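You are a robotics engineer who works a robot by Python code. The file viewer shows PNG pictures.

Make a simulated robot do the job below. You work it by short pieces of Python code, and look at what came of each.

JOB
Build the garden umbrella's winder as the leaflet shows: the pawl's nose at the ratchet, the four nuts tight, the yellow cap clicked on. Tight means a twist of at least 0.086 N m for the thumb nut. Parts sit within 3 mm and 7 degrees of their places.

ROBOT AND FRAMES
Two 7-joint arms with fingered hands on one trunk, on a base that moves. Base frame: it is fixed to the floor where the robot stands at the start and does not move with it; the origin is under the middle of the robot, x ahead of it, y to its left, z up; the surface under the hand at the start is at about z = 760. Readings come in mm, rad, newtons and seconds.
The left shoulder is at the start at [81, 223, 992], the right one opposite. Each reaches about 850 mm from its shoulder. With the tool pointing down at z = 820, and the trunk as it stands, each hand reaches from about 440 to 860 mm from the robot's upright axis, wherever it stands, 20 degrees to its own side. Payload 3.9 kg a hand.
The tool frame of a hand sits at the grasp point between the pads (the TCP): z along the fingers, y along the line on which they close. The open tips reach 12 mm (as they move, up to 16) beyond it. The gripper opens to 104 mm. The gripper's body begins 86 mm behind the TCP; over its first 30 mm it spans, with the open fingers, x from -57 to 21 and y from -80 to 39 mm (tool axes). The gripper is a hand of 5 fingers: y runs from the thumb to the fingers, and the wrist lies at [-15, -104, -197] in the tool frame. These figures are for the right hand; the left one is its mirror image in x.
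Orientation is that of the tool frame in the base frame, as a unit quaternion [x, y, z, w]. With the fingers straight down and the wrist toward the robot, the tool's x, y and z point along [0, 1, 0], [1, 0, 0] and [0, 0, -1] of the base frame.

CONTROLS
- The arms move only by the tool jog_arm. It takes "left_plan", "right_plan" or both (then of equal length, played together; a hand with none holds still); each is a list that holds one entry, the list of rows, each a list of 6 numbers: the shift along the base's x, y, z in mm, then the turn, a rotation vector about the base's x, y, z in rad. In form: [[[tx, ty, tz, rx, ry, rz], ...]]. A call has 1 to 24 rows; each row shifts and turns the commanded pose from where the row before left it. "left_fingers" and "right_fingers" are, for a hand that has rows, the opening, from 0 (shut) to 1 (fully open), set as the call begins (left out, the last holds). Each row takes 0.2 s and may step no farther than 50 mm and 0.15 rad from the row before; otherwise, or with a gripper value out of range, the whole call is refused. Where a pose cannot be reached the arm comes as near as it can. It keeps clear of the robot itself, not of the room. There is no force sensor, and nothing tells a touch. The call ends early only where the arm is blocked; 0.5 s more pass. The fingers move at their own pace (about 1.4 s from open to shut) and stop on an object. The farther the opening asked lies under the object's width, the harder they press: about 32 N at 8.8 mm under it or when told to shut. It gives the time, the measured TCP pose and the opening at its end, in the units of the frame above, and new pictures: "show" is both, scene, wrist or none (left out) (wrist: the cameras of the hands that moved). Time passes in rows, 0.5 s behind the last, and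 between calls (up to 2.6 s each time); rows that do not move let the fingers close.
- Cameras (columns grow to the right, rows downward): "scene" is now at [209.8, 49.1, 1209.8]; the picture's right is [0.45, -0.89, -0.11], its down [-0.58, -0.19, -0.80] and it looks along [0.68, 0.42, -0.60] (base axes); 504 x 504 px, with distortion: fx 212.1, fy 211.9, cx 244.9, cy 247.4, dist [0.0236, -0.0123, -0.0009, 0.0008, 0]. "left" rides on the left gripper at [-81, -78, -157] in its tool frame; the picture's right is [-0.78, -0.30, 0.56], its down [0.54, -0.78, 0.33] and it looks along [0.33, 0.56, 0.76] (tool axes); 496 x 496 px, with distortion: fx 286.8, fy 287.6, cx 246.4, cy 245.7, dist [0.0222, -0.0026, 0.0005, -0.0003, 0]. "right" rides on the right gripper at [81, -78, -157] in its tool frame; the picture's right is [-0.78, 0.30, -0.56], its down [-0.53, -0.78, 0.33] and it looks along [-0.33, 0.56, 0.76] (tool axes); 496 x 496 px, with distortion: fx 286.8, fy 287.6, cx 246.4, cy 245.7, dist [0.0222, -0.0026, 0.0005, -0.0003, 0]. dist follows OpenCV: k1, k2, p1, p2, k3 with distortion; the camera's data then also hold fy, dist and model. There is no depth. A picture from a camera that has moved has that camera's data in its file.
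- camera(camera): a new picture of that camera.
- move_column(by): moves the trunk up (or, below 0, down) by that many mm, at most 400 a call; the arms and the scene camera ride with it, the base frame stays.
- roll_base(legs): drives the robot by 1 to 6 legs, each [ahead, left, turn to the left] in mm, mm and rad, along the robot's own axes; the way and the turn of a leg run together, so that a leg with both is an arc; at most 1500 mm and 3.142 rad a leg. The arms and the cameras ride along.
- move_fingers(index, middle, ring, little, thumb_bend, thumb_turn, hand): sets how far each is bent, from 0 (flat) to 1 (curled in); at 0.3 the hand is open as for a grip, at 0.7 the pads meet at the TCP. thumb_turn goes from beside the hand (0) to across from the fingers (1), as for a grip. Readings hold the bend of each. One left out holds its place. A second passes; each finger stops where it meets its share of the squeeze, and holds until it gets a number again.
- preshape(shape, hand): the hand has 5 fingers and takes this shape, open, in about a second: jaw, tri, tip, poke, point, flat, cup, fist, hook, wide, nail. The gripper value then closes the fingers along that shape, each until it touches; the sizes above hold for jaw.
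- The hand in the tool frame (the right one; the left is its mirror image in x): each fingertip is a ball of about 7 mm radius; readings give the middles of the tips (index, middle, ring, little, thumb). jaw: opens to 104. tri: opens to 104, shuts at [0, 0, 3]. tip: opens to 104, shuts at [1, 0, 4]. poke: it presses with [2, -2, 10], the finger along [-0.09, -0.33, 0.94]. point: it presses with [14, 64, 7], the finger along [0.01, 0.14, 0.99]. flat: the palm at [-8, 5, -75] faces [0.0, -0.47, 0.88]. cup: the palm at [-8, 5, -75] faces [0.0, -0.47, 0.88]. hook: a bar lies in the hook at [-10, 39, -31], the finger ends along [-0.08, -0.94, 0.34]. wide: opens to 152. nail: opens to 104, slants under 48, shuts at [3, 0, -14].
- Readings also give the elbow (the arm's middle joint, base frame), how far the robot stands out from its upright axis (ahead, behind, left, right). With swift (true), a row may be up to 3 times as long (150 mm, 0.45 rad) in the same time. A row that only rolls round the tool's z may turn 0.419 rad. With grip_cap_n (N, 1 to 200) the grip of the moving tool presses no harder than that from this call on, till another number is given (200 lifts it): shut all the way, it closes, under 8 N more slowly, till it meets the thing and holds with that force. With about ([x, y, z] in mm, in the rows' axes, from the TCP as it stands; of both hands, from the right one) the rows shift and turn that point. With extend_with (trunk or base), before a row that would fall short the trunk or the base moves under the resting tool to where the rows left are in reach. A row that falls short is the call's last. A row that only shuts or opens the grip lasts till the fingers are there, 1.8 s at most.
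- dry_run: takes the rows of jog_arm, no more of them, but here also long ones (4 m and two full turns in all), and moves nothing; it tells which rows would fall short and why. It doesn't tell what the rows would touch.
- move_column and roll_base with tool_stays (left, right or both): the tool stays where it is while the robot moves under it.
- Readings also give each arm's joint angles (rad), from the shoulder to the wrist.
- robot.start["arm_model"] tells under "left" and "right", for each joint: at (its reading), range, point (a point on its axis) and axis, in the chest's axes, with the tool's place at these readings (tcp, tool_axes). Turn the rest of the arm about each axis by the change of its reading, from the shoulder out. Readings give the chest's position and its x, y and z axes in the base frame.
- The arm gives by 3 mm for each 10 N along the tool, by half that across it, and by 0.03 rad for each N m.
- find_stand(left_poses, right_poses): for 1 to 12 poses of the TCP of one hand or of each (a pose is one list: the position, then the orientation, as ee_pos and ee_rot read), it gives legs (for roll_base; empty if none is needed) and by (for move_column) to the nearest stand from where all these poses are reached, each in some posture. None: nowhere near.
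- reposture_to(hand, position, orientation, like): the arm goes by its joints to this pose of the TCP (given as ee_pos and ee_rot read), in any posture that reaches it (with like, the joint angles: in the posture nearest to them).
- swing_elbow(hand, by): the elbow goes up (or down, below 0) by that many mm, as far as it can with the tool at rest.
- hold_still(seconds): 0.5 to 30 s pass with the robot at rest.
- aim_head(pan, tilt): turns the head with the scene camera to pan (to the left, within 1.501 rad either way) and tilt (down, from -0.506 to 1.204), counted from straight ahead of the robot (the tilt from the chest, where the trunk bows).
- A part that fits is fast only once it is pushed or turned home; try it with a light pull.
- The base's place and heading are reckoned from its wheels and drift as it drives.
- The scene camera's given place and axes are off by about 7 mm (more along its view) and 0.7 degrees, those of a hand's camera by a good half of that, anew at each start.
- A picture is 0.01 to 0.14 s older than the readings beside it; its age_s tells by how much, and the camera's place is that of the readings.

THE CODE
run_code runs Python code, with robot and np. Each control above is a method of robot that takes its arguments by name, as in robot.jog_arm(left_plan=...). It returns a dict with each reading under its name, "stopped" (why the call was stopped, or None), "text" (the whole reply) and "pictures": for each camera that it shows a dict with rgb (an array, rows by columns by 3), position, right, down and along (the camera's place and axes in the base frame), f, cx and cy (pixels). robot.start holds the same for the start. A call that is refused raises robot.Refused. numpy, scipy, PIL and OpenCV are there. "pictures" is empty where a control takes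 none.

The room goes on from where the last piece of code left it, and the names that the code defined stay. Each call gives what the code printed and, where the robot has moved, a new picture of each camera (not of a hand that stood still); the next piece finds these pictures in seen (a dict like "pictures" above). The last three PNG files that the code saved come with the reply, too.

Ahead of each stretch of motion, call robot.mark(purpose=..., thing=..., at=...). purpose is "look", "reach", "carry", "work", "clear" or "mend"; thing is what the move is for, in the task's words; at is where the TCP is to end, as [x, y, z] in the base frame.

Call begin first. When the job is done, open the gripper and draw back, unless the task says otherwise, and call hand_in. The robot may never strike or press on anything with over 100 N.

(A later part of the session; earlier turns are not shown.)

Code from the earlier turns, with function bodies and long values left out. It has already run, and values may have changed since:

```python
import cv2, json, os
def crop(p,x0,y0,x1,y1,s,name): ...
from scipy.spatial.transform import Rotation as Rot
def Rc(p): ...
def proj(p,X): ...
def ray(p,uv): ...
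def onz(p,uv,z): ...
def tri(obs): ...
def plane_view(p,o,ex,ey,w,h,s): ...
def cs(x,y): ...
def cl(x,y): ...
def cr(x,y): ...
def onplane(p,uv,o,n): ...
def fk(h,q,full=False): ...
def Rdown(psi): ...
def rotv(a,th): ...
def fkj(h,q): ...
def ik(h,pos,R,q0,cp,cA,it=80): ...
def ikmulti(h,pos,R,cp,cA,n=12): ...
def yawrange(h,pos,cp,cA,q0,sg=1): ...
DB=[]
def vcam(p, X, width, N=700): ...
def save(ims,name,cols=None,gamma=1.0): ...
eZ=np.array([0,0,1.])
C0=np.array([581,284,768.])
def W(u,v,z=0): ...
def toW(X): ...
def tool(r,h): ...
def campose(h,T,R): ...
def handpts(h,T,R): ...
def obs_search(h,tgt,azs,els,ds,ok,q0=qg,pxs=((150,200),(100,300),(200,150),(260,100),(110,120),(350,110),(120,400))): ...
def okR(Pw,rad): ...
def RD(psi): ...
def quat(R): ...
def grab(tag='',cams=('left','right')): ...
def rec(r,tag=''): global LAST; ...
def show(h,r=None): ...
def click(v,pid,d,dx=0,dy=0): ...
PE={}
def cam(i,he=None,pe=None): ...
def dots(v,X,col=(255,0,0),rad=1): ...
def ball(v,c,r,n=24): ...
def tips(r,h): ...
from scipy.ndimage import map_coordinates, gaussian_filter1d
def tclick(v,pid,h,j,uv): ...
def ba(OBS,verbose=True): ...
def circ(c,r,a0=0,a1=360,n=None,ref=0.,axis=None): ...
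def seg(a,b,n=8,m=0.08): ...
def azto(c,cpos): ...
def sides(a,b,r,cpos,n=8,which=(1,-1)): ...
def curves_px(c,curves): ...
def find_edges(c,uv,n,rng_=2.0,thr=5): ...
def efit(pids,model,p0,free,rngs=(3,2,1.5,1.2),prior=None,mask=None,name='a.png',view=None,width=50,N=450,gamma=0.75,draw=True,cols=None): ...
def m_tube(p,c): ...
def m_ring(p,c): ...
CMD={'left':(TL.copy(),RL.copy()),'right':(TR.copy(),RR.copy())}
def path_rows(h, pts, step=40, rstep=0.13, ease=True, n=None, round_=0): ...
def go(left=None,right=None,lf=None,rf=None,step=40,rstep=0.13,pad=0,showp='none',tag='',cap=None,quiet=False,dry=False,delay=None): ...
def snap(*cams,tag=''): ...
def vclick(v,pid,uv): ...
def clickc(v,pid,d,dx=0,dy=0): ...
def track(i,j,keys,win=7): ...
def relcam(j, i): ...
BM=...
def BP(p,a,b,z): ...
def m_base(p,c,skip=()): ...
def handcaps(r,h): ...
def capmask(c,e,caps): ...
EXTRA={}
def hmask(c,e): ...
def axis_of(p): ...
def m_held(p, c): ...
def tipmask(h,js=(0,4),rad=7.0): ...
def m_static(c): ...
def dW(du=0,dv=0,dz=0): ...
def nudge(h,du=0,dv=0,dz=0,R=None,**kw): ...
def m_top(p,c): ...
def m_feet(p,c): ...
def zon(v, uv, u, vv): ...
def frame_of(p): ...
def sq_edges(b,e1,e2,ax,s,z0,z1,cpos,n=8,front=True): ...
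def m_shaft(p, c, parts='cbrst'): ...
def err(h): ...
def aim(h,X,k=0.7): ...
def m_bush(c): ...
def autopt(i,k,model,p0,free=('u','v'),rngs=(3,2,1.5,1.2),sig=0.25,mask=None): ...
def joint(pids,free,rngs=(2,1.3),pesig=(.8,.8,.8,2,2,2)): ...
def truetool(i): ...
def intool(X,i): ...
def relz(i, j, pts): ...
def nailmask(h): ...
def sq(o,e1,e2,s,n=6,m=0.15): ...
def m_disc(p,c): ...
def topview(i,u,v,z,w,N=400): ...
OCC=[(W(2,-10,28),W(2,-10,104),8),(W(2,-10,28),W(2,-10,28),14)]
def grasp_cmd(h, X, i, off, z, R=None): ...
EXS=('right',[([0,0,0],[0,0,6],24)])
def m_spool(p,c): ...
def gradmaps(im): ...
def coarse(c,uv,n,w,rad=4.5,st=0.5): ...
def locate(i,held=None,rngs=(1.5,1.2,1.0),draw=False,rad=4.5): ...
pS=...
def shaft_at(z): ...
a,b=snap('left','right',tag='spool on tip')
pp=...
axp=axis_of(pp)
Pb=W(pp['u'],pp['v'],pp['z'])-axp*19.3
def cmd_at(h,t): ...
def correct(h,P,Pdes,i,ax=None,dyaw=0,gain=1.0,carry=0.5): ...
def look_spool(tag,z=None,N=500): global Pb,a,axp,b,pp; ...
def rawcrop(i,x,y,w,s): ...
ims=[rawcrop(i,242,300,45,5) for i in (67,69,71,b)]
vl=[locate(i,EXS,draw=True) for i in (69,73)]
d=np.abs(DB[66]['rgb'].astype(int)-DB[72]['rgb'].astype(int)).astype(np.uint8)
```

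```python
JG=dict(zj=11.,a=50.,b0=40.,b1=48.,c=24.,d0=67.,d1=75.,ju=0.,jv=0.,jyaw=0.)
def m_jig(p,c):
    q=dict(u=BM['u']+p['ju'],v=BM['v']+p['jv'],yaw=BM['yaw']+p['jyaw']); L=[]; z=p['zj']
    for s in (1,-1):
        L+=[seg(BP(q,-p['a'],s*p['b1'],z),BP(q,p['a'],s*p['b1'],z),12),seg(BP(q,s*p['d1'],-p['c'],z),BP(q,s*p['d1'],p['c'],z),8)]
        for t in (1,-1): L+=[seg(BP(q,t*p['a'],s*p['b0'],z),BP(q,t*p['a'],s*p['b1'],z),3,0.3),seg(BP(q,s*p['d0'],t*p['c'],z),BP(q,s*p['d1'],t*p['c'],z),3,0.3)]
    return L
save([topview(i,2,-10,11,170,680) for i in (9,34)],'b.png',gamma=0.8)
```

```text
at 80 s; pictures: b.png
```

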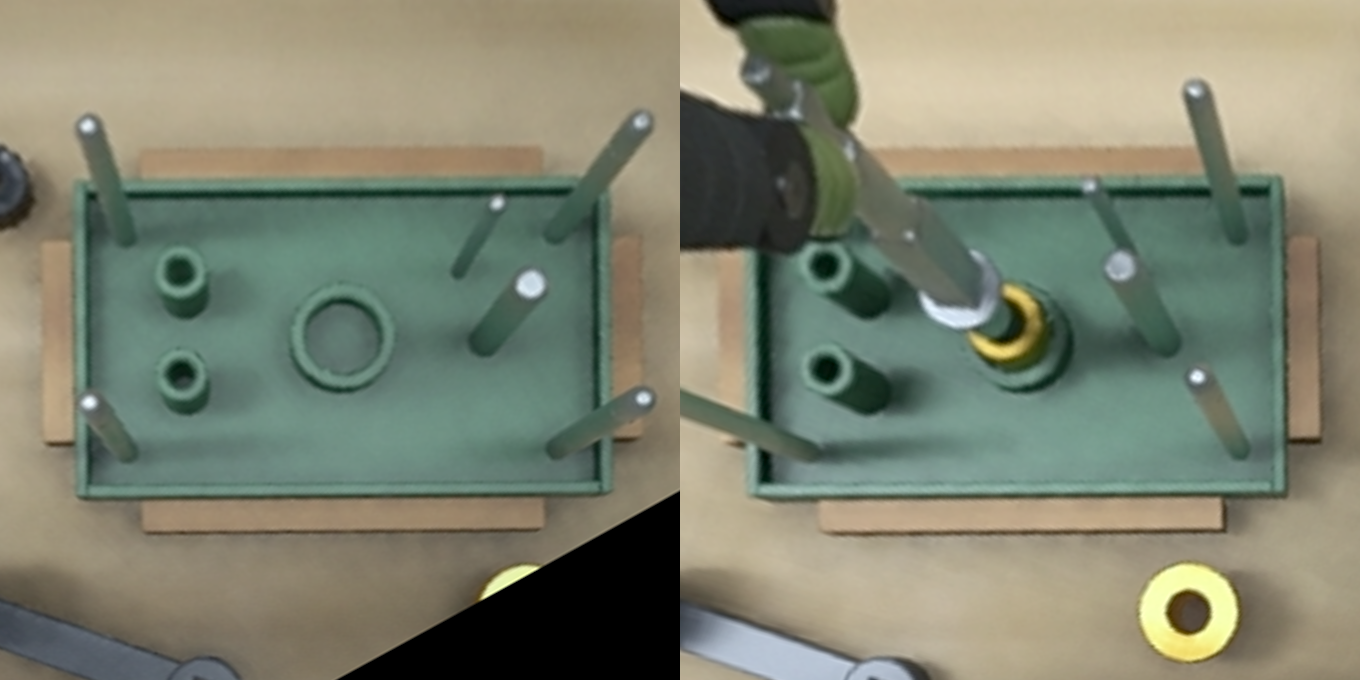

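```python
JG,_=efit([9,34,7,62,63,67,55],m_jig,dict(JG,a=50,b1=47.5,c=25,d1=74.5,b0=40,d0=67),['zj','a','b1','c','d1','ju','jv','jyaw'],draw=False,mask=hmask,rngs=(1.5,1.2,1))
def m_fb(p,c):
    o=W(p['u'],p['v'],p['z']); return [circ(o,p['r'],n=30),circ(o,p['ri'],n=14)]
X,res=tri([(cam(34),(386,379)),(cam(63),(151,137)),(cam(67),(201,415)),(cam(62),(456,67))]); X=toW(X); print(X,res)
FB,vs=efit([34,63,67,62,23,55],m_fb,dict(u=X[0],v=X[1],z=X[2],r=12,ri=5),['u','v','z','r','ri'],width=45,N=300,name='b.png')
MORE=[lambda c:m_jig(JG,c),lambda c:m_fb(FB,c)]
def locate(i,held=None,draw=False,rad=4.5,quiet=False):
    if held:
        h,caps=held; T,R=tool(DB[i]['read'],h); EXTRA[i]=[(T+R@np.array(a,float),T+R@np.array(b,float),r_) for a,b,r_ in caps]
    c0=cam(i,pe=np.zeros(6)); cv=m_static(c0); uv,n=curves_px(c0,cv); w0=hmask(c0,uv)*capmask(c0,uv,OCC)*((uv.min(1)>4)&(uv.max(1)<491))
    d=coarse(c0,uv,n,w0,rad); P=np.vstack(cv); sg=np.array([1,1,1,2,2,2.]); k=w0>0; P=P[k]; n=n[k]; uv=uv[k]
    J=np.stack([((proj(cam(i,pe=np.eye(6)[m]*0.5),P)-uv)/0.5) for m in range(6)],-1); Jn=(J*n[:,:,None]).sum(1); Jm=J.mean(0)
    # all edge candidates along each normal
    im=c0['rgb'].astype(float); s=np.arange(-9,9.01,0.1); t=np.c_[n[:,1],-n[:,0]]; prof=0
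    from scipy.ndimage import spline_filter
    sp_=[spline_filter(im[...,ch],3) for ch in range(3)]
    for o in (-0.6,0,0.6):
        q=uv[:,None,:]+s[None,:,None]*n[:,None,:]+o*t[:,None,:]
        prof=prof+np.stack([map_coordinates(sp_[ch],[q[...,1],q[...,0]],order=3,mode='nearest',prefilter=False) for ch in range(3)],-1)/3
    g=np.linalg.norm(gaussian_filter1d(prof,4,axis=1,order=1)/0.1,axis=2)/np.sqrt(3)
    pk=np.zeros_like(g,bool); pk[:,1:-1]=(g[:,1:-1]>=g[:,2:])&(g[:,1:-1]>g[:,:-2])&(g[:,1:-1]>5); G=np.where(pk,np.minimum(g/20,1),0); best=None; ar=np.arange(len(P))
    for dd in [d+np.array(o) for o in ((0,0),(1,0),(-1,0),(0,1),(0,-1),(1,1),(-1,-1),(1,-1),(-1,1))]+[np.zeros(2)]:
        x=np.linalg.solve(Jm.T@Jm/0.01+np.diag(1/sg**2),Jm.T@dd/0.01)
        for wd in (1,0.8,0.6,0.5,0.4,0.4,0.4,0.4):
            pr=Jn@x; sc=G*np.exp(-0.5*((s[None]-pr[:,None])/wd)**2); j=sc.argmax(1); w=sc[ar,j]/0.4**2
            x=np.linalg.solve(Jn.T@(Jn*w[:,None])+np.diag(1/sg**2),Jn.T@(w*s[j]))
        score=sc[ar,j].sum()-0.5*((x/sg)**2).sum()
        if best is None or score>best[0]: best=(score,x,np.median(np.abs(s[j]-Jn@x)[w>0.3]),w)
    PE[i]=best[1]
    if not quiet: print('locate',i,DB[i]['cam'],best[1].round(1),'n',len(P),'score %.2f med px %.2f'%(best[0]/len(P),best[2]))
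    if draw:
        v=vcam(cam(i),W(2,-9,35),175,700); v['rgb']=(255*(v['rgb']/255.)**.75).astype(np.uint8); dots(v,P[best[3]>0.3]); dots(v,P[best[3]<=0.3],(0,0,255)); return v
for i in (66,67,68,69): locate(i)
look_spool('spool at round step, again',N=600)
```

```text
zj=12.62(0.08) a=49.88(0.05) b1=47.47(0.03) c=24.98(0.04) d1=74.33(0.05) ju=0.10(0.03) jv=0.15(0.03) jyaw=-0.05(0.03) | med res px 0.12
[ 45.97025774 -78.84279359  20.36427414] [array([-0.2,  0.4]), array([0.2, 0.3]), array([0.2, 0.7]), array([-0.5,  0.4])]
u=46.04(0.02) v=-78.54(0.02) z=22.96(0.06) r=11.51(0.02) ri=5.43(0.03) | med res px 0.10
locate 66 left [-2.  -1.   0.7 -0.9  2.1  0.3] n 360 score 0.56 med px 0.23
locate 67 right [-0.4 -0.   0.7  0.9 -0.1  1. ] n 267 score 0.74 med px 0.15
locate 68 left [-2.1 -0.8  0.8 -1.   1.8  0. ] n 320 score 0.54 med px 0.22
locate 69 right [ 1.   1.2  0.3  1.9 -1.   0.8] n 261 score 0.66 med px 0.17
pic 74 left spool at round step, again
pic 75 right spool at round step, again
locate 74 left [-2.1 -0.8  0.8 -1.2  1.7  0.4] n 310 score 0.55 med px 0.23
locate 75 right [-0.7  1.6  2.4  2.1  0.3  1. ] n 257 score 0.67 med px 0.18
true-cmd [ 0.  -0.9  0.5]
u=0.91(0.10) v=-11.06(0.07) z=103.77(0.13) yaw=-0.26(1.13) tu=-0.28(0.32) tv=0.15(0.36) | med res px 0.14
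bottom [  1.01 -11.11  84.47] in tool [ 0.9 -0.  -7. ]
at 80 s; pictures: b.png, a.png
```

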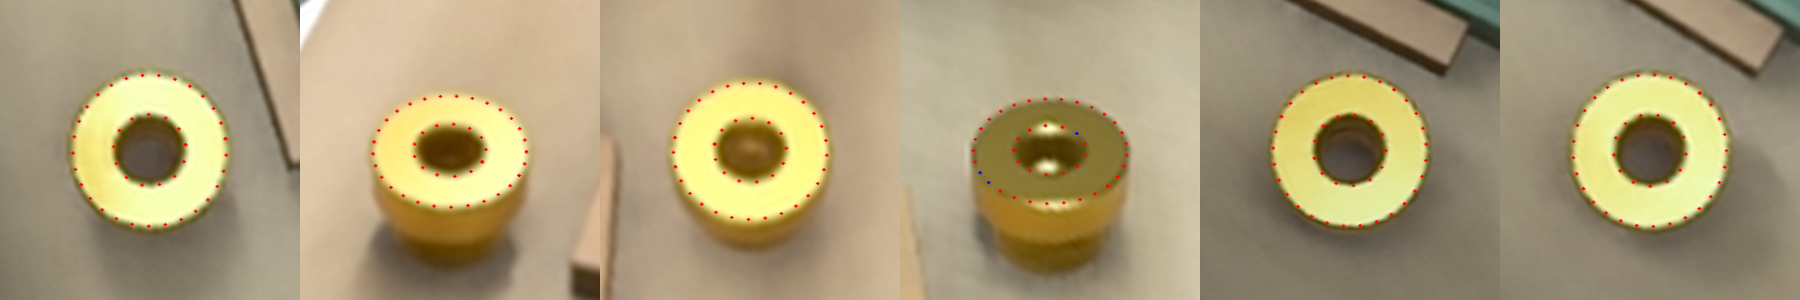

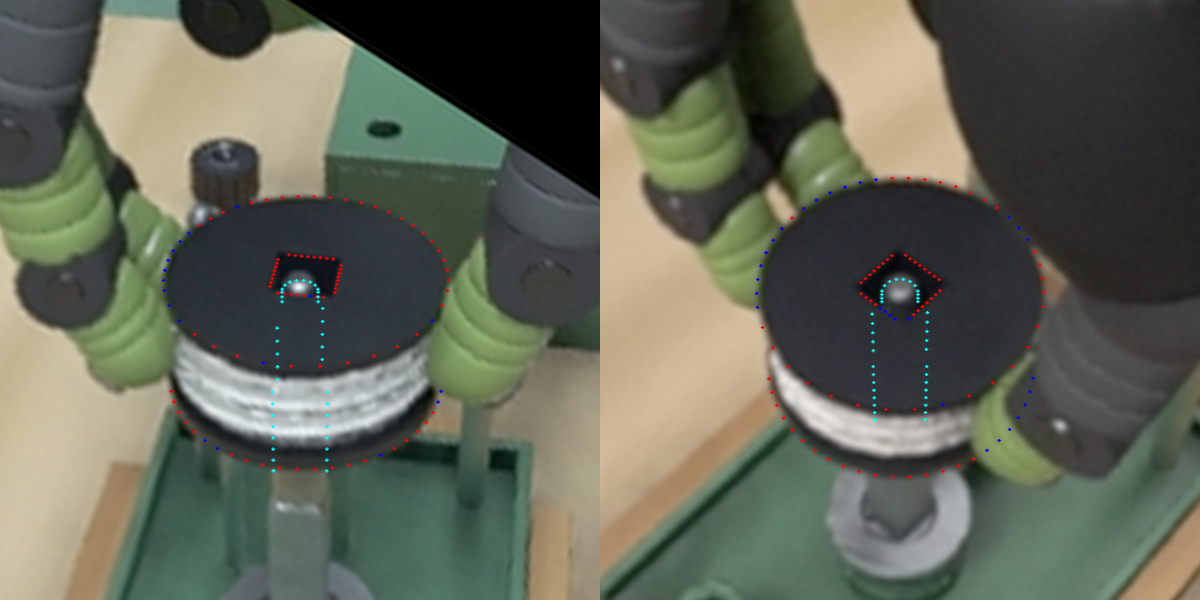

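```python
T0=CMD['right'][0]
go(right=[(T0+dW(0.8,0.7,-0.7),None),(T0+dW(0.8,0.6,-7),None)],step=[2,2.2],pad=0)
if toW(C0+err('right'))[2]<2.5:
    nudge('right',0,0,-16.5,step=5,pad=1)
look_spool('spool above square',N=600)
```

```text
right t 81.0 W [ 2.  -9.5 89.3] psi -3.2 tilt 1.6 w 33.7 q [1.772, 0.298, -1.311, 1.728, 0.89, -1.689, 1.354] stopped None
   err(meas-cmd) uvz [-0.4 -0.1  0.1] rot mrad [-1. -1.  1.] tips [[9.0, 22.9, 4.4], [-8.8, 22.6, 2.8], [1.3, -24.8, 2.8]]
right t 82.2 W [ 3.6 -8.9 73.1] psi -3.1 tilt 1.6 w 33.4 q [1.756, 0.307, -1.342, 1.737, 0.874, -1.662, 1.372] stopped None
   err(meas-cmd) uvz [1.2 0.5 0.4] rot mrad [-0.  0.  2.] tips [[9.0, 22.9, 4.4], [-9.0, 22.9, 4.0], [1.3, -24.8, 2.8]]
pic 76 left spool above square
pic 77 right spool above square
locate 76 left [-2.1 -0.8  0.7 -1.8  1.  -0.1] n 281 score 0.57 med px 0.21
locate 77 right [-0.6  1.5  0.6  1.5 -0.6  0.3] n 246 score 0.65 med px 0.16
true-cmd [-0.4  0.1  1.1]
u=1.44(0.11) v=-9.72(0.08) z=79.96(0.16) yaw=-7.39(2.13) tu=-1.94(0.27) tv=-1.34(0.40) | med res px 0.19
bottom [ 2.09 -9.27 60.68] in tool [ 0.7 -0.3 -6.2]
at 82 s; pictures: scene, right, a.png
```

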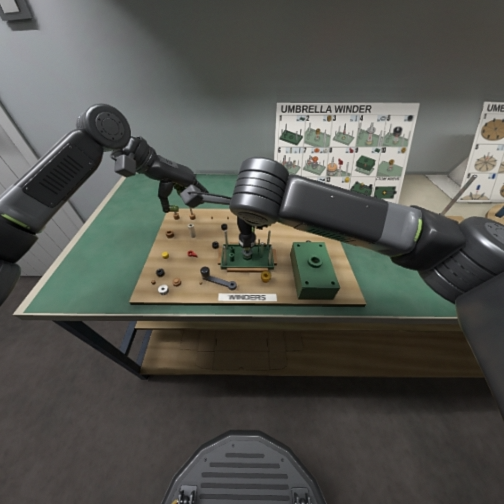

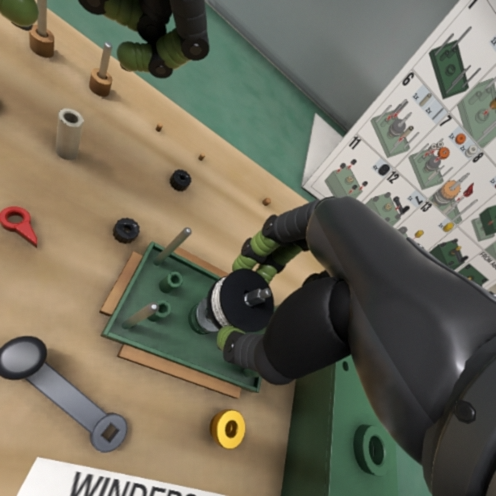

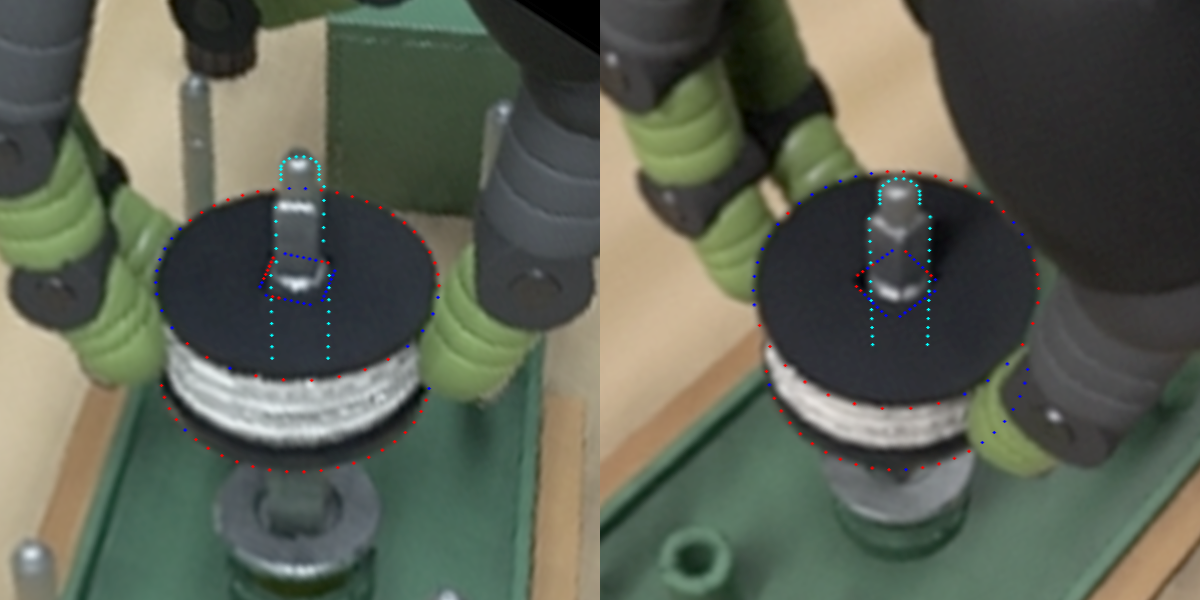

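```python
nudge('right',0,-0.3,-9,step=2.3,pad=0)
ez=toW(C0+err('right'))[2]
if ez<2.5:
    nudge('right',0,0,-24,step=5,pad=1)
def m_spool(p,c):
    o=W(p['u'],p['v'],p['z']); e1,e2,ax=frame_of(p); a=azto(o,c['position'])
    return [circ(o,p['r'],80,280,ref=a,n=30,axis=ax),circ(o-ax*p['h'],p['r'],-80,80,ref=a,n=24,axis=ax)]
look_spool('spool down',N=600)
```

```text
right t 83.3 W [ 3.  -8.7 65.7] psi -3.2 tilt 1.6 w 32.8 q [1.74, 0.311, -1.351, 1.744, 0.859, -1.653, 1.381] stopped None
   err(meas-cmd) uvz [0.6 1.  2. ] rot mrad [-1. -1.  1.] tips [[9.0, 22.9, 4.4], [-9.0, 22.9, 4.0], [0.3, -26.4, 2.7]]
right t 84.7 W [ 2.  -9.  41.5] psi -3.0 tilt 1.7 w 32.5 q [1.698, 0.316, -1.374, 1.749, 0.815, -1.627, 1.395] stopped None
   err(meas-cmd) uvz [-0.5  0.7  1.8] rot mrad [-0. -3.  4.] tips [[9.0, 22.9, 4.4], [-9.0, 22.9, 4.0], [0.8, -25.7, 3.6]]
pic 78 left spool down
pic 79 right spool down
locate 78 left [-2.1 -1.   0.7 -0.1  0.1  0. ] n 241 score 0.59 med px 0.21
locate 79 right [-0.9 -0.1  0.9  1.9 -0.5 -1.6] n 228 score 0.65 med px 0.17
true-cmd [-0.5 -0.2  2.7]
u=1.14(0.20) v=-10.35(0.12) z=49.28(0.16) yaw=-0.00(1.50) tu=-0.78(0.79) tv=-0.50(0.64) | med res px 0.09
bottom [  1.4  -10.18  29.98] in tool [ 0.9 -0.4 -6.9]
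at 85 s; pictures: scene, right, a.png
```

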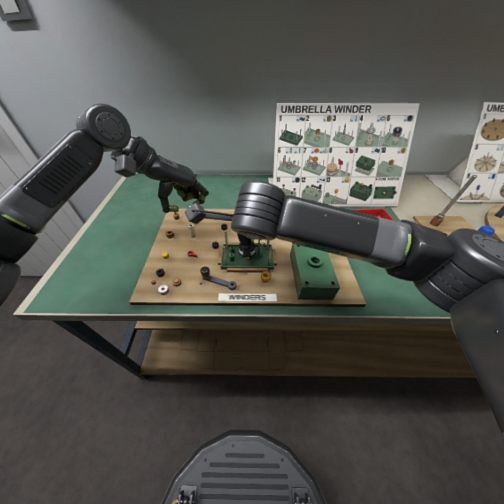

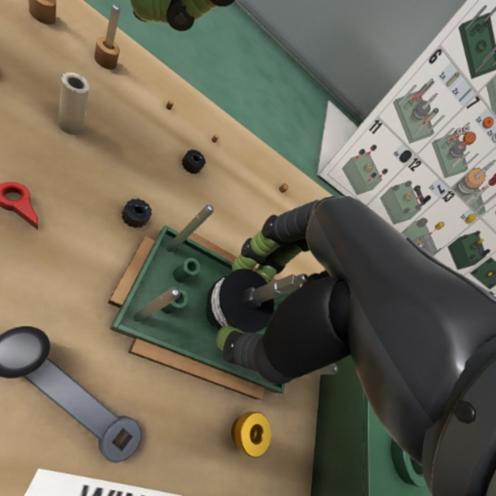

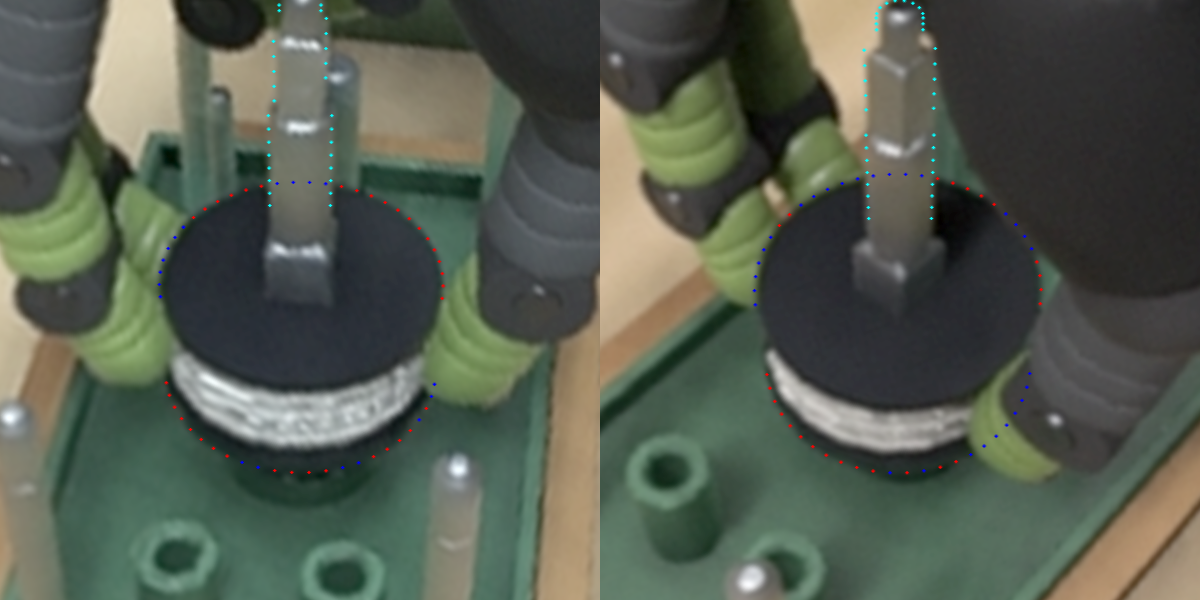

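```python
robot.mark(purpose='clear',thing='the spool',at=W(175,102,100).round().tolist())
T0=CMD['right'][0]
go(right=[(T0+dW(0,0,1.5),None)],rf=0.5,pad=2,quiet=True)
a,b=snap('left','right',tag='spool released')
robot.mark(purpose='reach',thing='the sleeve',at=W(-153.3,68.4,43).round().tolist())
r=rec(robot.preshape(shape='tri',hand='left'))
TR2=W(175,102,100)
RP=[(T0+dW(0,0,25),None),(T0+dW(2,1,76),None),(W(70,30,122),RD(22)),(W(150,85,108),RD(48)),(TR2,RD(55))]
LP=[(W(-153.3,68.4,66),RD(-45))]
go(left=LP,right=RP,step={'right':[13,26,38,38,18],'left':[6]},lf=0.3,pad=1,delay={'left':4})
for i in (a,b): locate(i,EXS)
pp,vs=efit([a,b],m_spool,dict(pp,z=48.5,tu=0,tv=0),['u','v','z','tu','tv'],mask=tipmask('right',(0,1,4)),width=90,N=450,name='b.png')
```

```text
pic 80 left spool released
pic 81 right spool released
left t 90.2 W [-152.4   68.7   65. ] psi -45.0 tilt 0.0 w 31.9 q [1.63, 0.649, -1.122, 1.396, 1.421, -1.222, -0.106] stopped None
   err(meas-cmd) uvz [ 0.9  0.3 -1. ] rot mrad [ 0.  0. -1.] tips [[-7.8, 22.4, 3.5], [8.7, 22.0, 4.1], [-0.4, -23.9, 2.1]]
right t 90.2 W [176.1 103.9 100.5] psi 55.0 tilt 0.2 w 52.2 q [1.717, 0.532, -1.059, 1.054, 1.566, -1.346, -0.499] stopped None
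   err(meas-cmd) uvz [1.1 1.9 0.5] rot mrad [1. 4. 1.] tips [[8.5, 33.2, 4.2], [-9.0, 32.9, 4.1], [-0.4, -33.6, 3.1]]
locate 80 left [-2.1 -0.9  0.9 -0.5  0.4 -0.4] n 235 score 0.57 med px 0.22
locate 81 right [-0.9 -0.1  0.9  3.3 -0.7 -0.6] n 214 score 0.62 med px 0.18
u=1.31(0.22) v=-10.19(0.11) z=49.27(0.16) tu=-0.80(0.86) tv=-0.37(0.55) | med res px 0.10
at 90 s; pictures: scene, right, left, b.png
```

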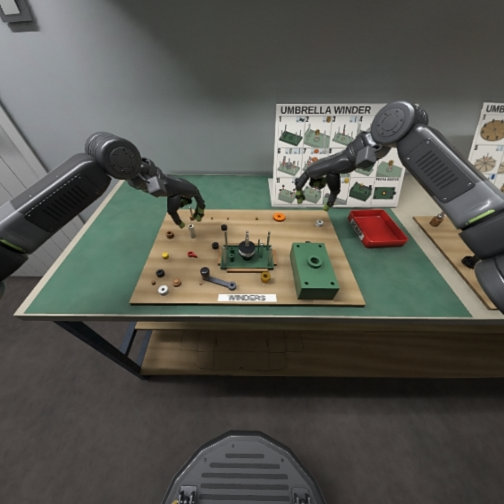

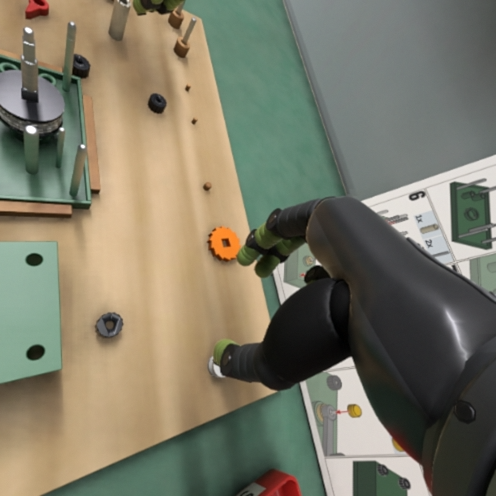

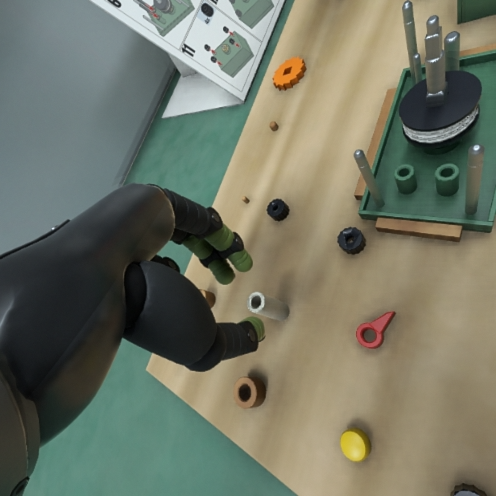

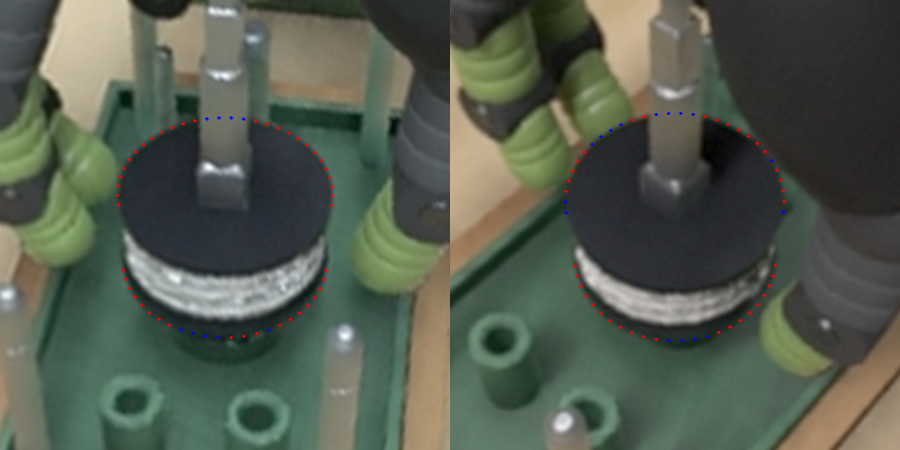

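```python
OCC=[(W(2,-10,48),W(2,-10,104),7),(W(2,-10,38),W(2,-10,38),23)]
a,b=snap('left','right',tag='pre sleeve')
vl=[locate(i,draw=True) for i in (a,b)]
psl,v1=efit([a],m_tube,dict(u=-153.3,v=68.4,z=44.6,h=39.3,r=7.35,ri=4.3),['u','v'],width=80,N=700,name=None,mask=tipmask('left',(0,1,4)),rngs=(4,3,2,1.2))
print(intool(W(psl['u'],psl['v'],psl['z']),a).round(1))
pS2,v2=efit([b],m_shaft,dict(pS,parts='rst'),['u','v','yaw'],rngs=(2,1.3),width=90,N=700,name=None,prior=dict(u=(2,.3),v=(-10,.3)))
save([vl[1]]+v1,'a.png',cols=2)
```

```text
pic 82 left pre sleeve
pic 83 right pre sleeve
locate 82 left [-0.1 -0.   0.6  1.3 -0.2  0.9] n 242 score 0.64 med px 0.22
locate 83 right [-1.1  0.8  0.6  0.3 -0.1  1.4] n 181 score 0.63 med px 0.16
u=-153.22(0.07) v=68.79(0.06) | med res px 0.20
[ 0.7 -0.5 21. ]
u=1.94(0.25) v=-9.84(0.05) yaw=0.04(0.00) | med res px 0.18
at 90 s; pictures: a.png
```

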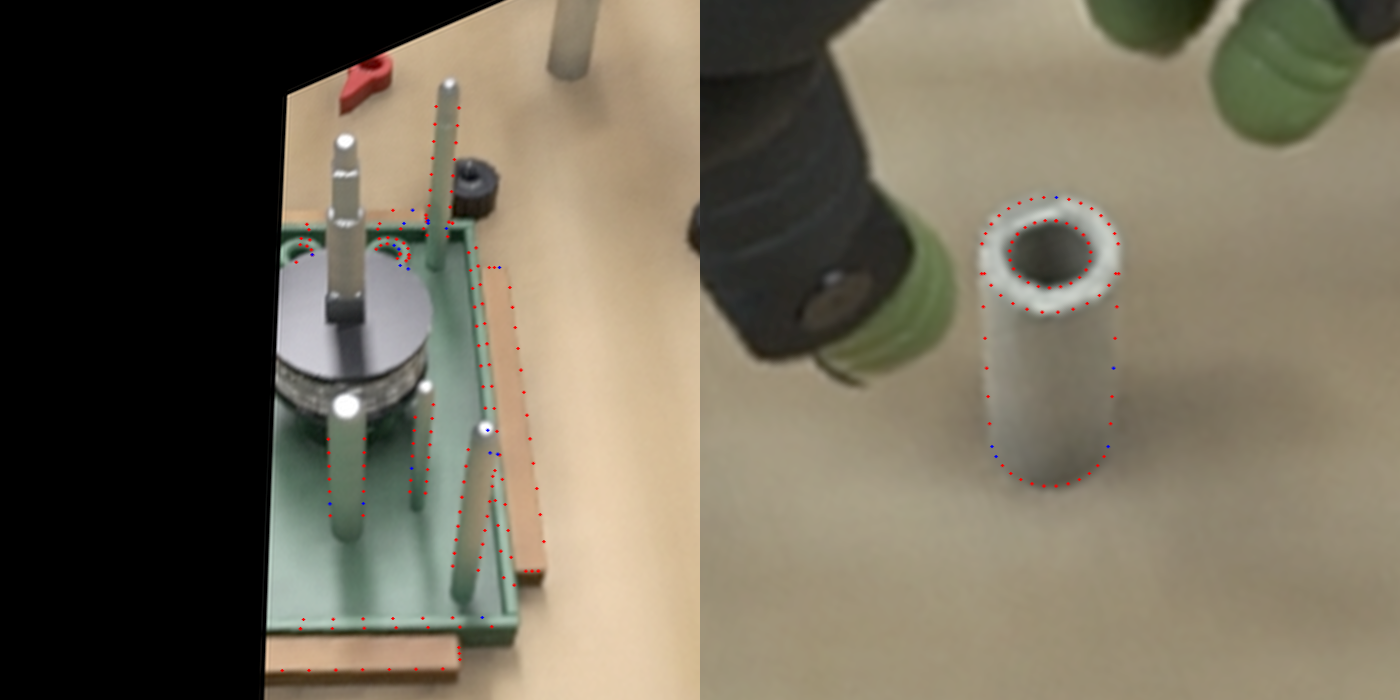

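```python
pwz,_=efit([62,63,65,60,61],m_top,dict(u=2,v=-10,z=29,r=13.4,ri=0),['u','v','z'],draw=False,mask=lambda c,e:capmask(c,e,[(W(2,-10,34),W(2,-10,100),7)]))
G=grasp_cmd('left',W(psl['u'],psl['v'],psl['z']),a,(-0.2,-1.0),42); print(toW(G[0]))
go(left=[G],step=7)
go(left=[],lf=0,cap=10,pad=1)
a,=snap('left',tag='sleeve gripped'); locate(a)
psl,v1=efit([a],m_tube,psl,['u','v'],width=80,N=600,mask=tipmask('left',(0,1,4)),rngs=(3,2,1.2))
print(intool(W(psl['u'],psl['v'],psl['z']),a).round(1))
for T_,psi in ((W(148,94,100),68),(W(140,85,105),70),(W(150,80,105),66)):
    pv=campose('right',T_,RD(psi)); print(psi,toW(pv['position']).round(),proj(pv,[W(38,-10,60),W(38,-10,110),W(-37,-22,30),W(-37,-22,80),W(-52,-37,75),W(56,-37,75),W(68,-49,15)]).round().tolist())
```

```text
u=1.88(0.09) v=-9.89(0.04) z=29.34(0.10) | med res px 0.23
[-153.59258448   69.39326944   42.21644341]
left t 91.4 W [-152.2   69.9   42.5] psi -45.0 tilt 0.0 w 31.9 q [1.588, 0.651, -1.127, 1.396, 1.4, -1.183, -0.117] stopped None
   err(meas-cmd) uvz [1.4 0.5 0.3] rot mrad [ 0.  0. -1.] tips [[-7.8, 22.4, 3.5], [8.7, 22.0, 4.1], [-0.4, -23.9, 2.1]]
left t 93.0 W [-152.2   70.    42.1] psi -45.0 tilt 0.0 w 7.3 q [1.588, 0.651, -1.129, 1.396, 1.4, -1.183, -0.117] stopped None
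   err(meas-cmd) uvz [ 1.4  0.6 -0.1] rot mrad [ 0.  0. -1.] tips [[-8.9, 9.8, 4.3], [8.6, 8.5, 4.2], [0.1, -12.2, 3.2]]
pic 84 left sleeve gripped
locate 84 left [ 0.1  0.3 -0.2  2.3  0.   0.8] n 226 score 0.62 med px 0.23
u=-152.79(0.11) v=69.01(0.10) | med res px 0.16
[-0.6 -1.  -2.7]
68 [188. -12. 256.] [[94.0, 145.0], [106.0, 94.0], [89.0, 92.0], [98.0, 43.0], [78.0, 23.0], [42.0, 136.0], [16.0, 193.0]]
70 [183. -19. 261.] [[110.0, 161.0], [126.0, 116.0], [106.0, 108.0], [118.0, 63.0], [100.0, 45.0], [63.0, 153.0], [35.0, 205.0]]
66 [186. -27. 261.] [[107.0, 156.0], [123.0, 109.0], [97.0, 102.0], [108.0, 55.0], [87.0, 37.0], [62.0, 151.0], [34.0, 204.0]]
at 93 s; pictures: scene, left, a.png
```

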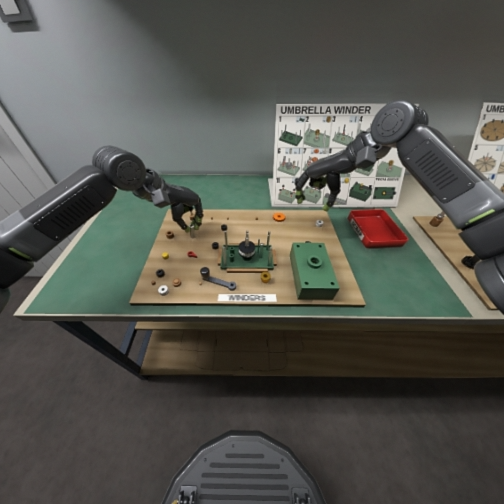

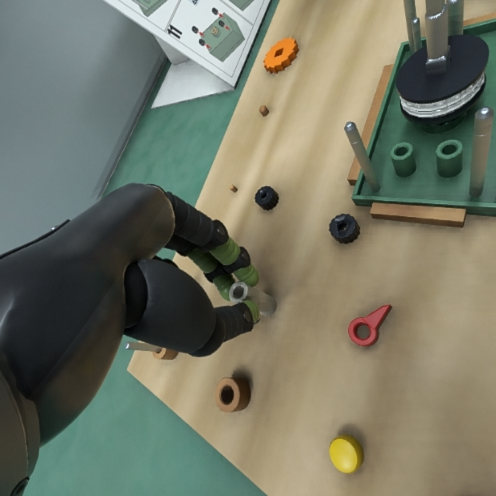

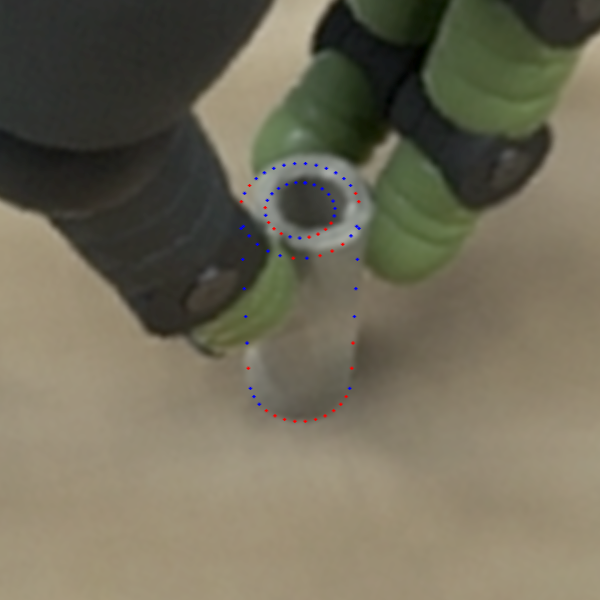

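```python
robot.mark(purpose='carry',thing='the sleeve',at=W(38,-10,74).round().tolist())
T0=CMD['left'][0]; POST=BP(BM,BM['pu'],BM['pv'],BM['zp']); print(toW(POST))
Rn=RD(0); Tn=POST+dW(0,0,44.5)-Rn@[-0.6,-1,0]
LP=[(T0+dW(0,0,15),None),(T0+dW(15,-2,55),RD(-40)),(W(-70,52,122),RD(-25)),(W(10,32,124),RD(-8)),(Tn+dW(-2,4,14),RD(-1)),(Tn,Rn)]
go(left=LP,right=[(W(146,91,102),RD(68))],step={'left':[8,22,38,40,24,7],'right':[6]},pad=1)
```

```text
[38.17570002 -9.94115991 59.49255325]
left t 97.3 W [ 37.6  -8.  102.9] psi 0.1 tilt 0.2 w 5.6 q [1.805, 0.188, -1.309, 1.611, 0.92, -1.689, 1.293] stopped None
   err(meas-cmd) uvz [ 0.1  0.9 -1.1] rot mrad [3. 3. 2.] tips [[-8.7, 8.8, 3.8], [8.7, 7.2, 3.7], [0.1, -12.2, 3.2]]
right t 97.3 W [146.6  90.7 102.1] psi 67.7 tilt 0.1 w 52.2 q [1.717, 0.461, -1.037, 0.998, 1.632, -1.422, -0.693] stopped None
   err(meas-cmd) uvz [ 0.6 -0.3  0.1] rot mrad [ 2. -0. -5.] tips [[8.5, 33.2, 4.2], [-9.0, 32.9, 4.1], [-0.4, -33.6, 3.1]]
at 97 s; pictures: scene, right, left
```

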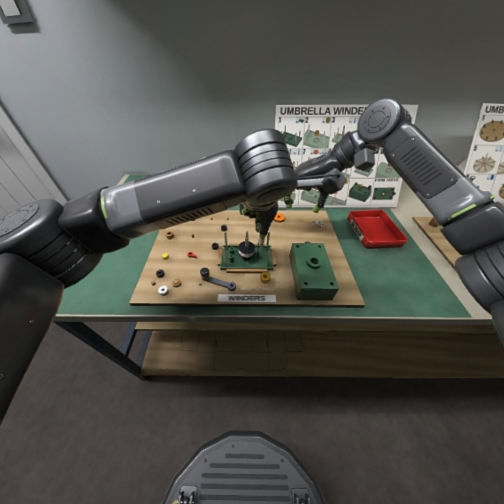

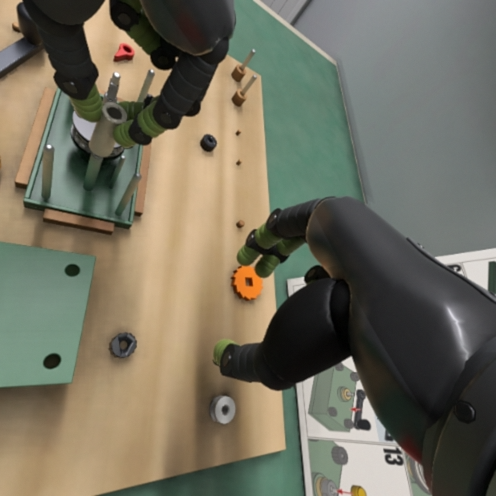

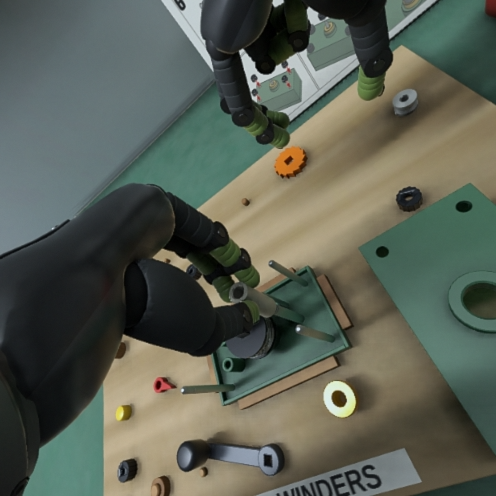

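```python
def look_held(h,model,p,tool_pt,tag,caps,free=('u','v','z','tu','tv'),js=(0,1,4),width=70,N=650,view=None,prior=None,extra=None,rngs=(4,3,2,1.3),mask=None,pics=None):
    a,b=pics or snap('left','right',tag=tag); own=a if h=='left' else b
    for i in (a,b): locate(i,(h,caps))
    T,R=truetool(own); X=toW(T+R@np.array(tool_pt,float)); m0=tipmask(h,js)
    q,vs=efit([a,b],model,dict(p,u=X[0],v=X[1],z=X[2]),list(free),mask=(lambda c,e:m0(c,e)*mask(c,e)) if mask else m0,width=width,N=N,view=view,name=None,prior=prior,rngs=rngs)
    if extra is not None:
        for v in vs: dots(v,extra,(0,255,255))
    save(vs,'a.png'); it=intool(W(q['u'],q['v'],q['z']),own)
    print('guess',X.round(1),'in tool',it.round(1),'true-cmd',toW(C0+T-CMD[h][0]).round(1))
    return q,it,own
SLC=[([0,0,-3],[0,0,36],9)]
qs,its,own=look_held('left',m_held,dict(h=39.3,r=7.35,ri=4.3,tu=0.5,tv=2.5),[-0.6,-1.5,36.5],'sleeve over post',SLC,view=POST+dW(0,0,22),width=85,extra=circ(POST,2.7))
```

```text
pic 85 left sleeve over post
pic 86 right sleeve over post
locate 85 left [ 0.7  0.4  0.2  0.  -1.2  0.2] n 206 score 0.80 med px 0.12
locate 86 right [-0.4 -0.   0.7 -0.7  3.3  2.2] n 184 score 0.72 med px 0.16
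u=37.23(0.11) v=-9.40(0.09) z=66.99(0.17) tu=1.44(0.18) tv=3.70(0.17) | med res px 0.20
guess [37.8 -8.9 66.6] in tool [-0.  -2.  36.1] true-cmd [-0.3  1.6 -0.9]
at 97 s; pictures: a.png
```

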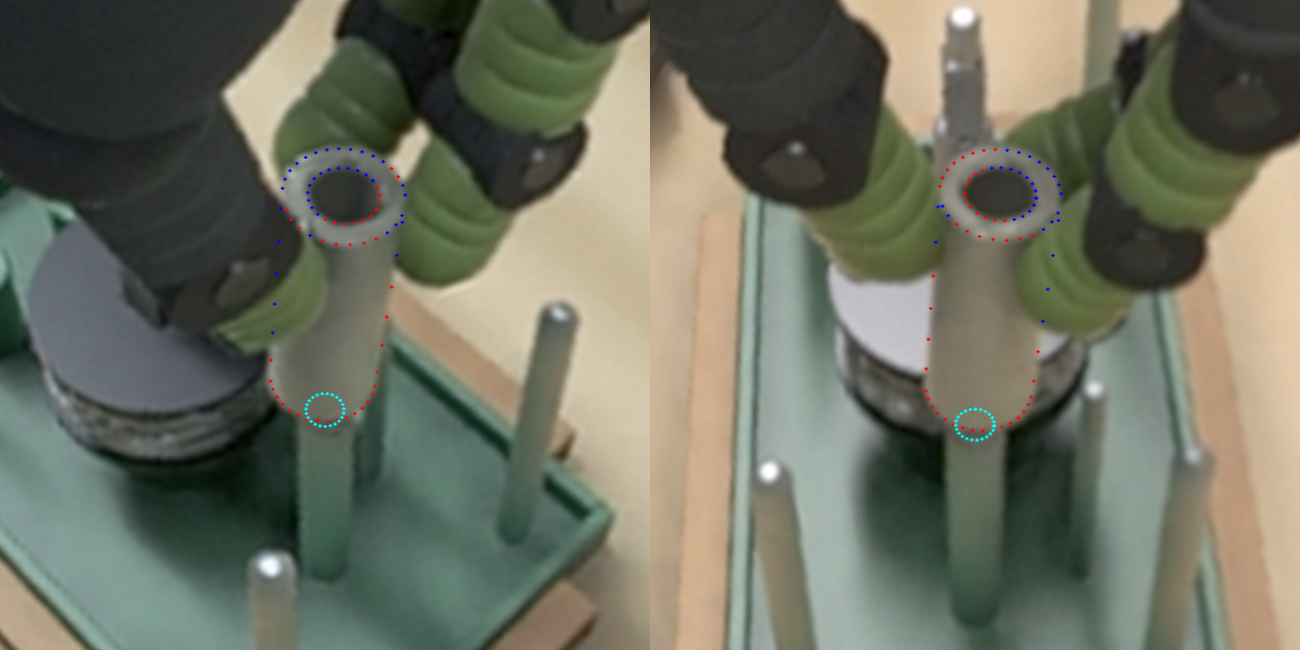

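```python
go(left=[correct('left',W(qs['u'],qs['v'],qs['z']),POST+dW(0,0,2),own,axis_of(qs))],step=2.5,rstep=0.03,pad=1)
qs,its,own=look_held('left',m_held,dict(qs,tu=0,tv=0),its,'sleeve at post',SLC,view=POST+dW(0,0,18),width=80,N=500,extra=circ(POST,2.7))
```

```text
left t 98.3 W [ 36.7 -10.1  98. ] psi -0.0 tilt 3.7 w 5.6 q [1.782, 0.216, -1.323, 1.688, 0.853, -1.669, 1.349] stopped None
   err(meas-cmd) uvz [-0.7  0.9 -0.1] rot mrad [ 0.  4. -1.] tips [[-8.5, 9.1, 4.6], [8.7, 7.2, 3.7], [0.9, -12.8, 4.7]]
pic 87 left sleeve at post
pic 88 right sleeve at post
locate 87 left [-0.  -0.6 -0.4  0.4 -0.8  1.1] n 200 score 0.81 med px 0.14
locate 88 right [-0.4  0.1  0.9 -1.6  2.6  2.7] n 185 score 0.71 med px 0.15
u=37.98(0.10) v=-10.14(0.09) z=61.30(0.13) tu=-0.48(0.17) tv=-0.25(0.15) | med res px 0.18
guess [ 38.2 -10.1  61.5] in tool [ 0.2 -2.1 36.3] true-cmd [-0.1  0.7 -0.5]
at 98 s; pictures: scene, left, a.png
```

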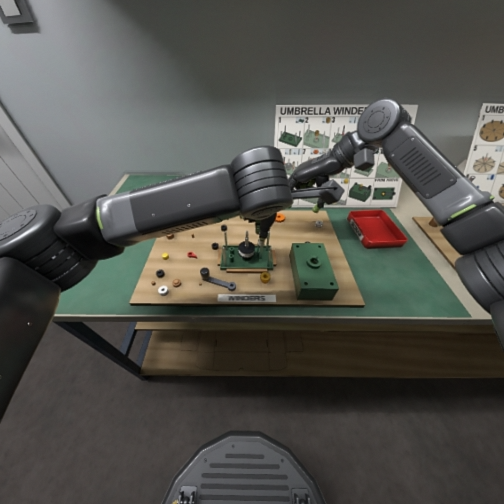

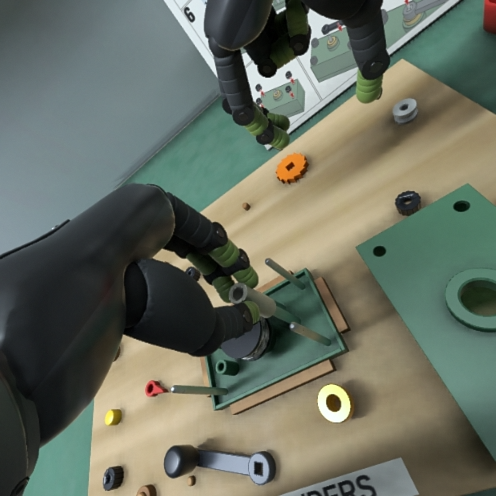

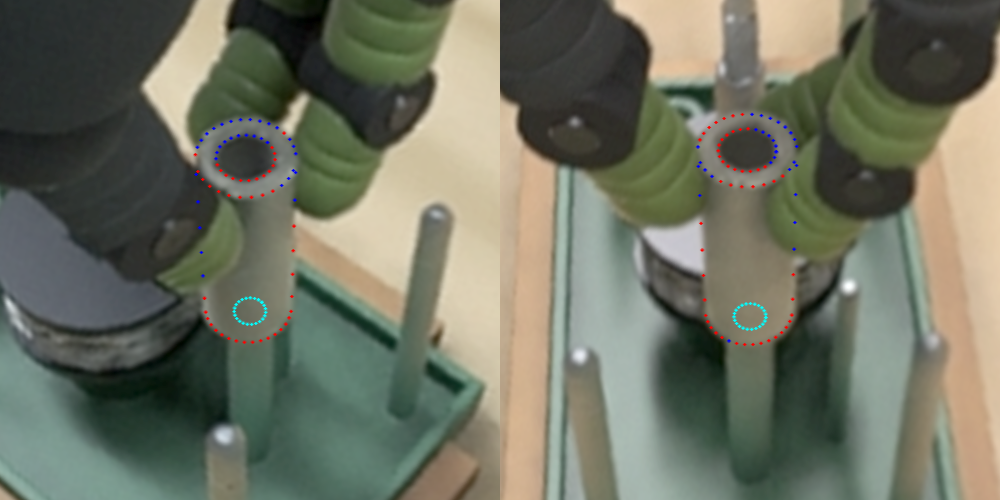

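```python
T0=CMD['left'][0]
go(left=[(T0+dW(0.2,0.2,-7),None),(T0+dW(0.3,0.3,-23),None)],step=[2.4,5.5])
if toW(C0+err('left'))[2]<2.5:
    go(left=[],lf=0.2,pad=1)
a,b=snap('left','right',tag='sleeve released')
for i in (a,b): locate(i,('left',[([0,0,25],[0,0,65],9)]))
vs=[vcam(cam(i),POST+dW(0,0,-10),100,600) for i in (a,b)]
for v in vs: dots(v,circ(BP(BM,BM['pu'],BM['pv'],BM['zf']+39.3),7.35)); dots(v,circ(BP(BM,BM['pu'],BM['pv'],BM['zf']),7.35))
save(vs,'a.png',gamma=0.8)
```

```text
left t 100.0 W [38.1 -9.2 75.8] psi -0.0 tilt 3.8 w 7.7 q [1.765, 0.223, -1.367, 1.698, 0.833, -1.634, 1.379] stopped None
   err(meas-cmd) uvz [0.3 1.5 0.7] rot mrad [-1.  2. -1.] tips [[-8.6, 7.9, 3.7], [8.7, 7.2, 3.7], [1.8, -11.7, 2.1]]
left t 101.6 W [37.9 -9.2 75.6] psi -0.0 tilt 3.8 w 22.1 q [1.763, 0.225, -1.367, 1.7, 0.833, -1.634, 1.379] stopped None
   err(meas-cmd) uvz [0.1 1.5 0.5] rot mrad [-1.  2. -1.] tips [[-8.4, 18.0, 4.4], [9.4, 16.4, 4.1], [-0.1, -18.4, 3.1]]
pic 89 left sleeve released
pic 90 right sleeve released
locate 89 left [-0.6 -0.7 -0.4  0.9  0.1  0.5] n 178 score 0.77 med px 0.14
locate 90 right [-0.5  0.1  0.6 -2.3  2.5  1.1] n 176 score 0.65 med px 0.19
at 102 s; pictures: scene, left, a.png
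```

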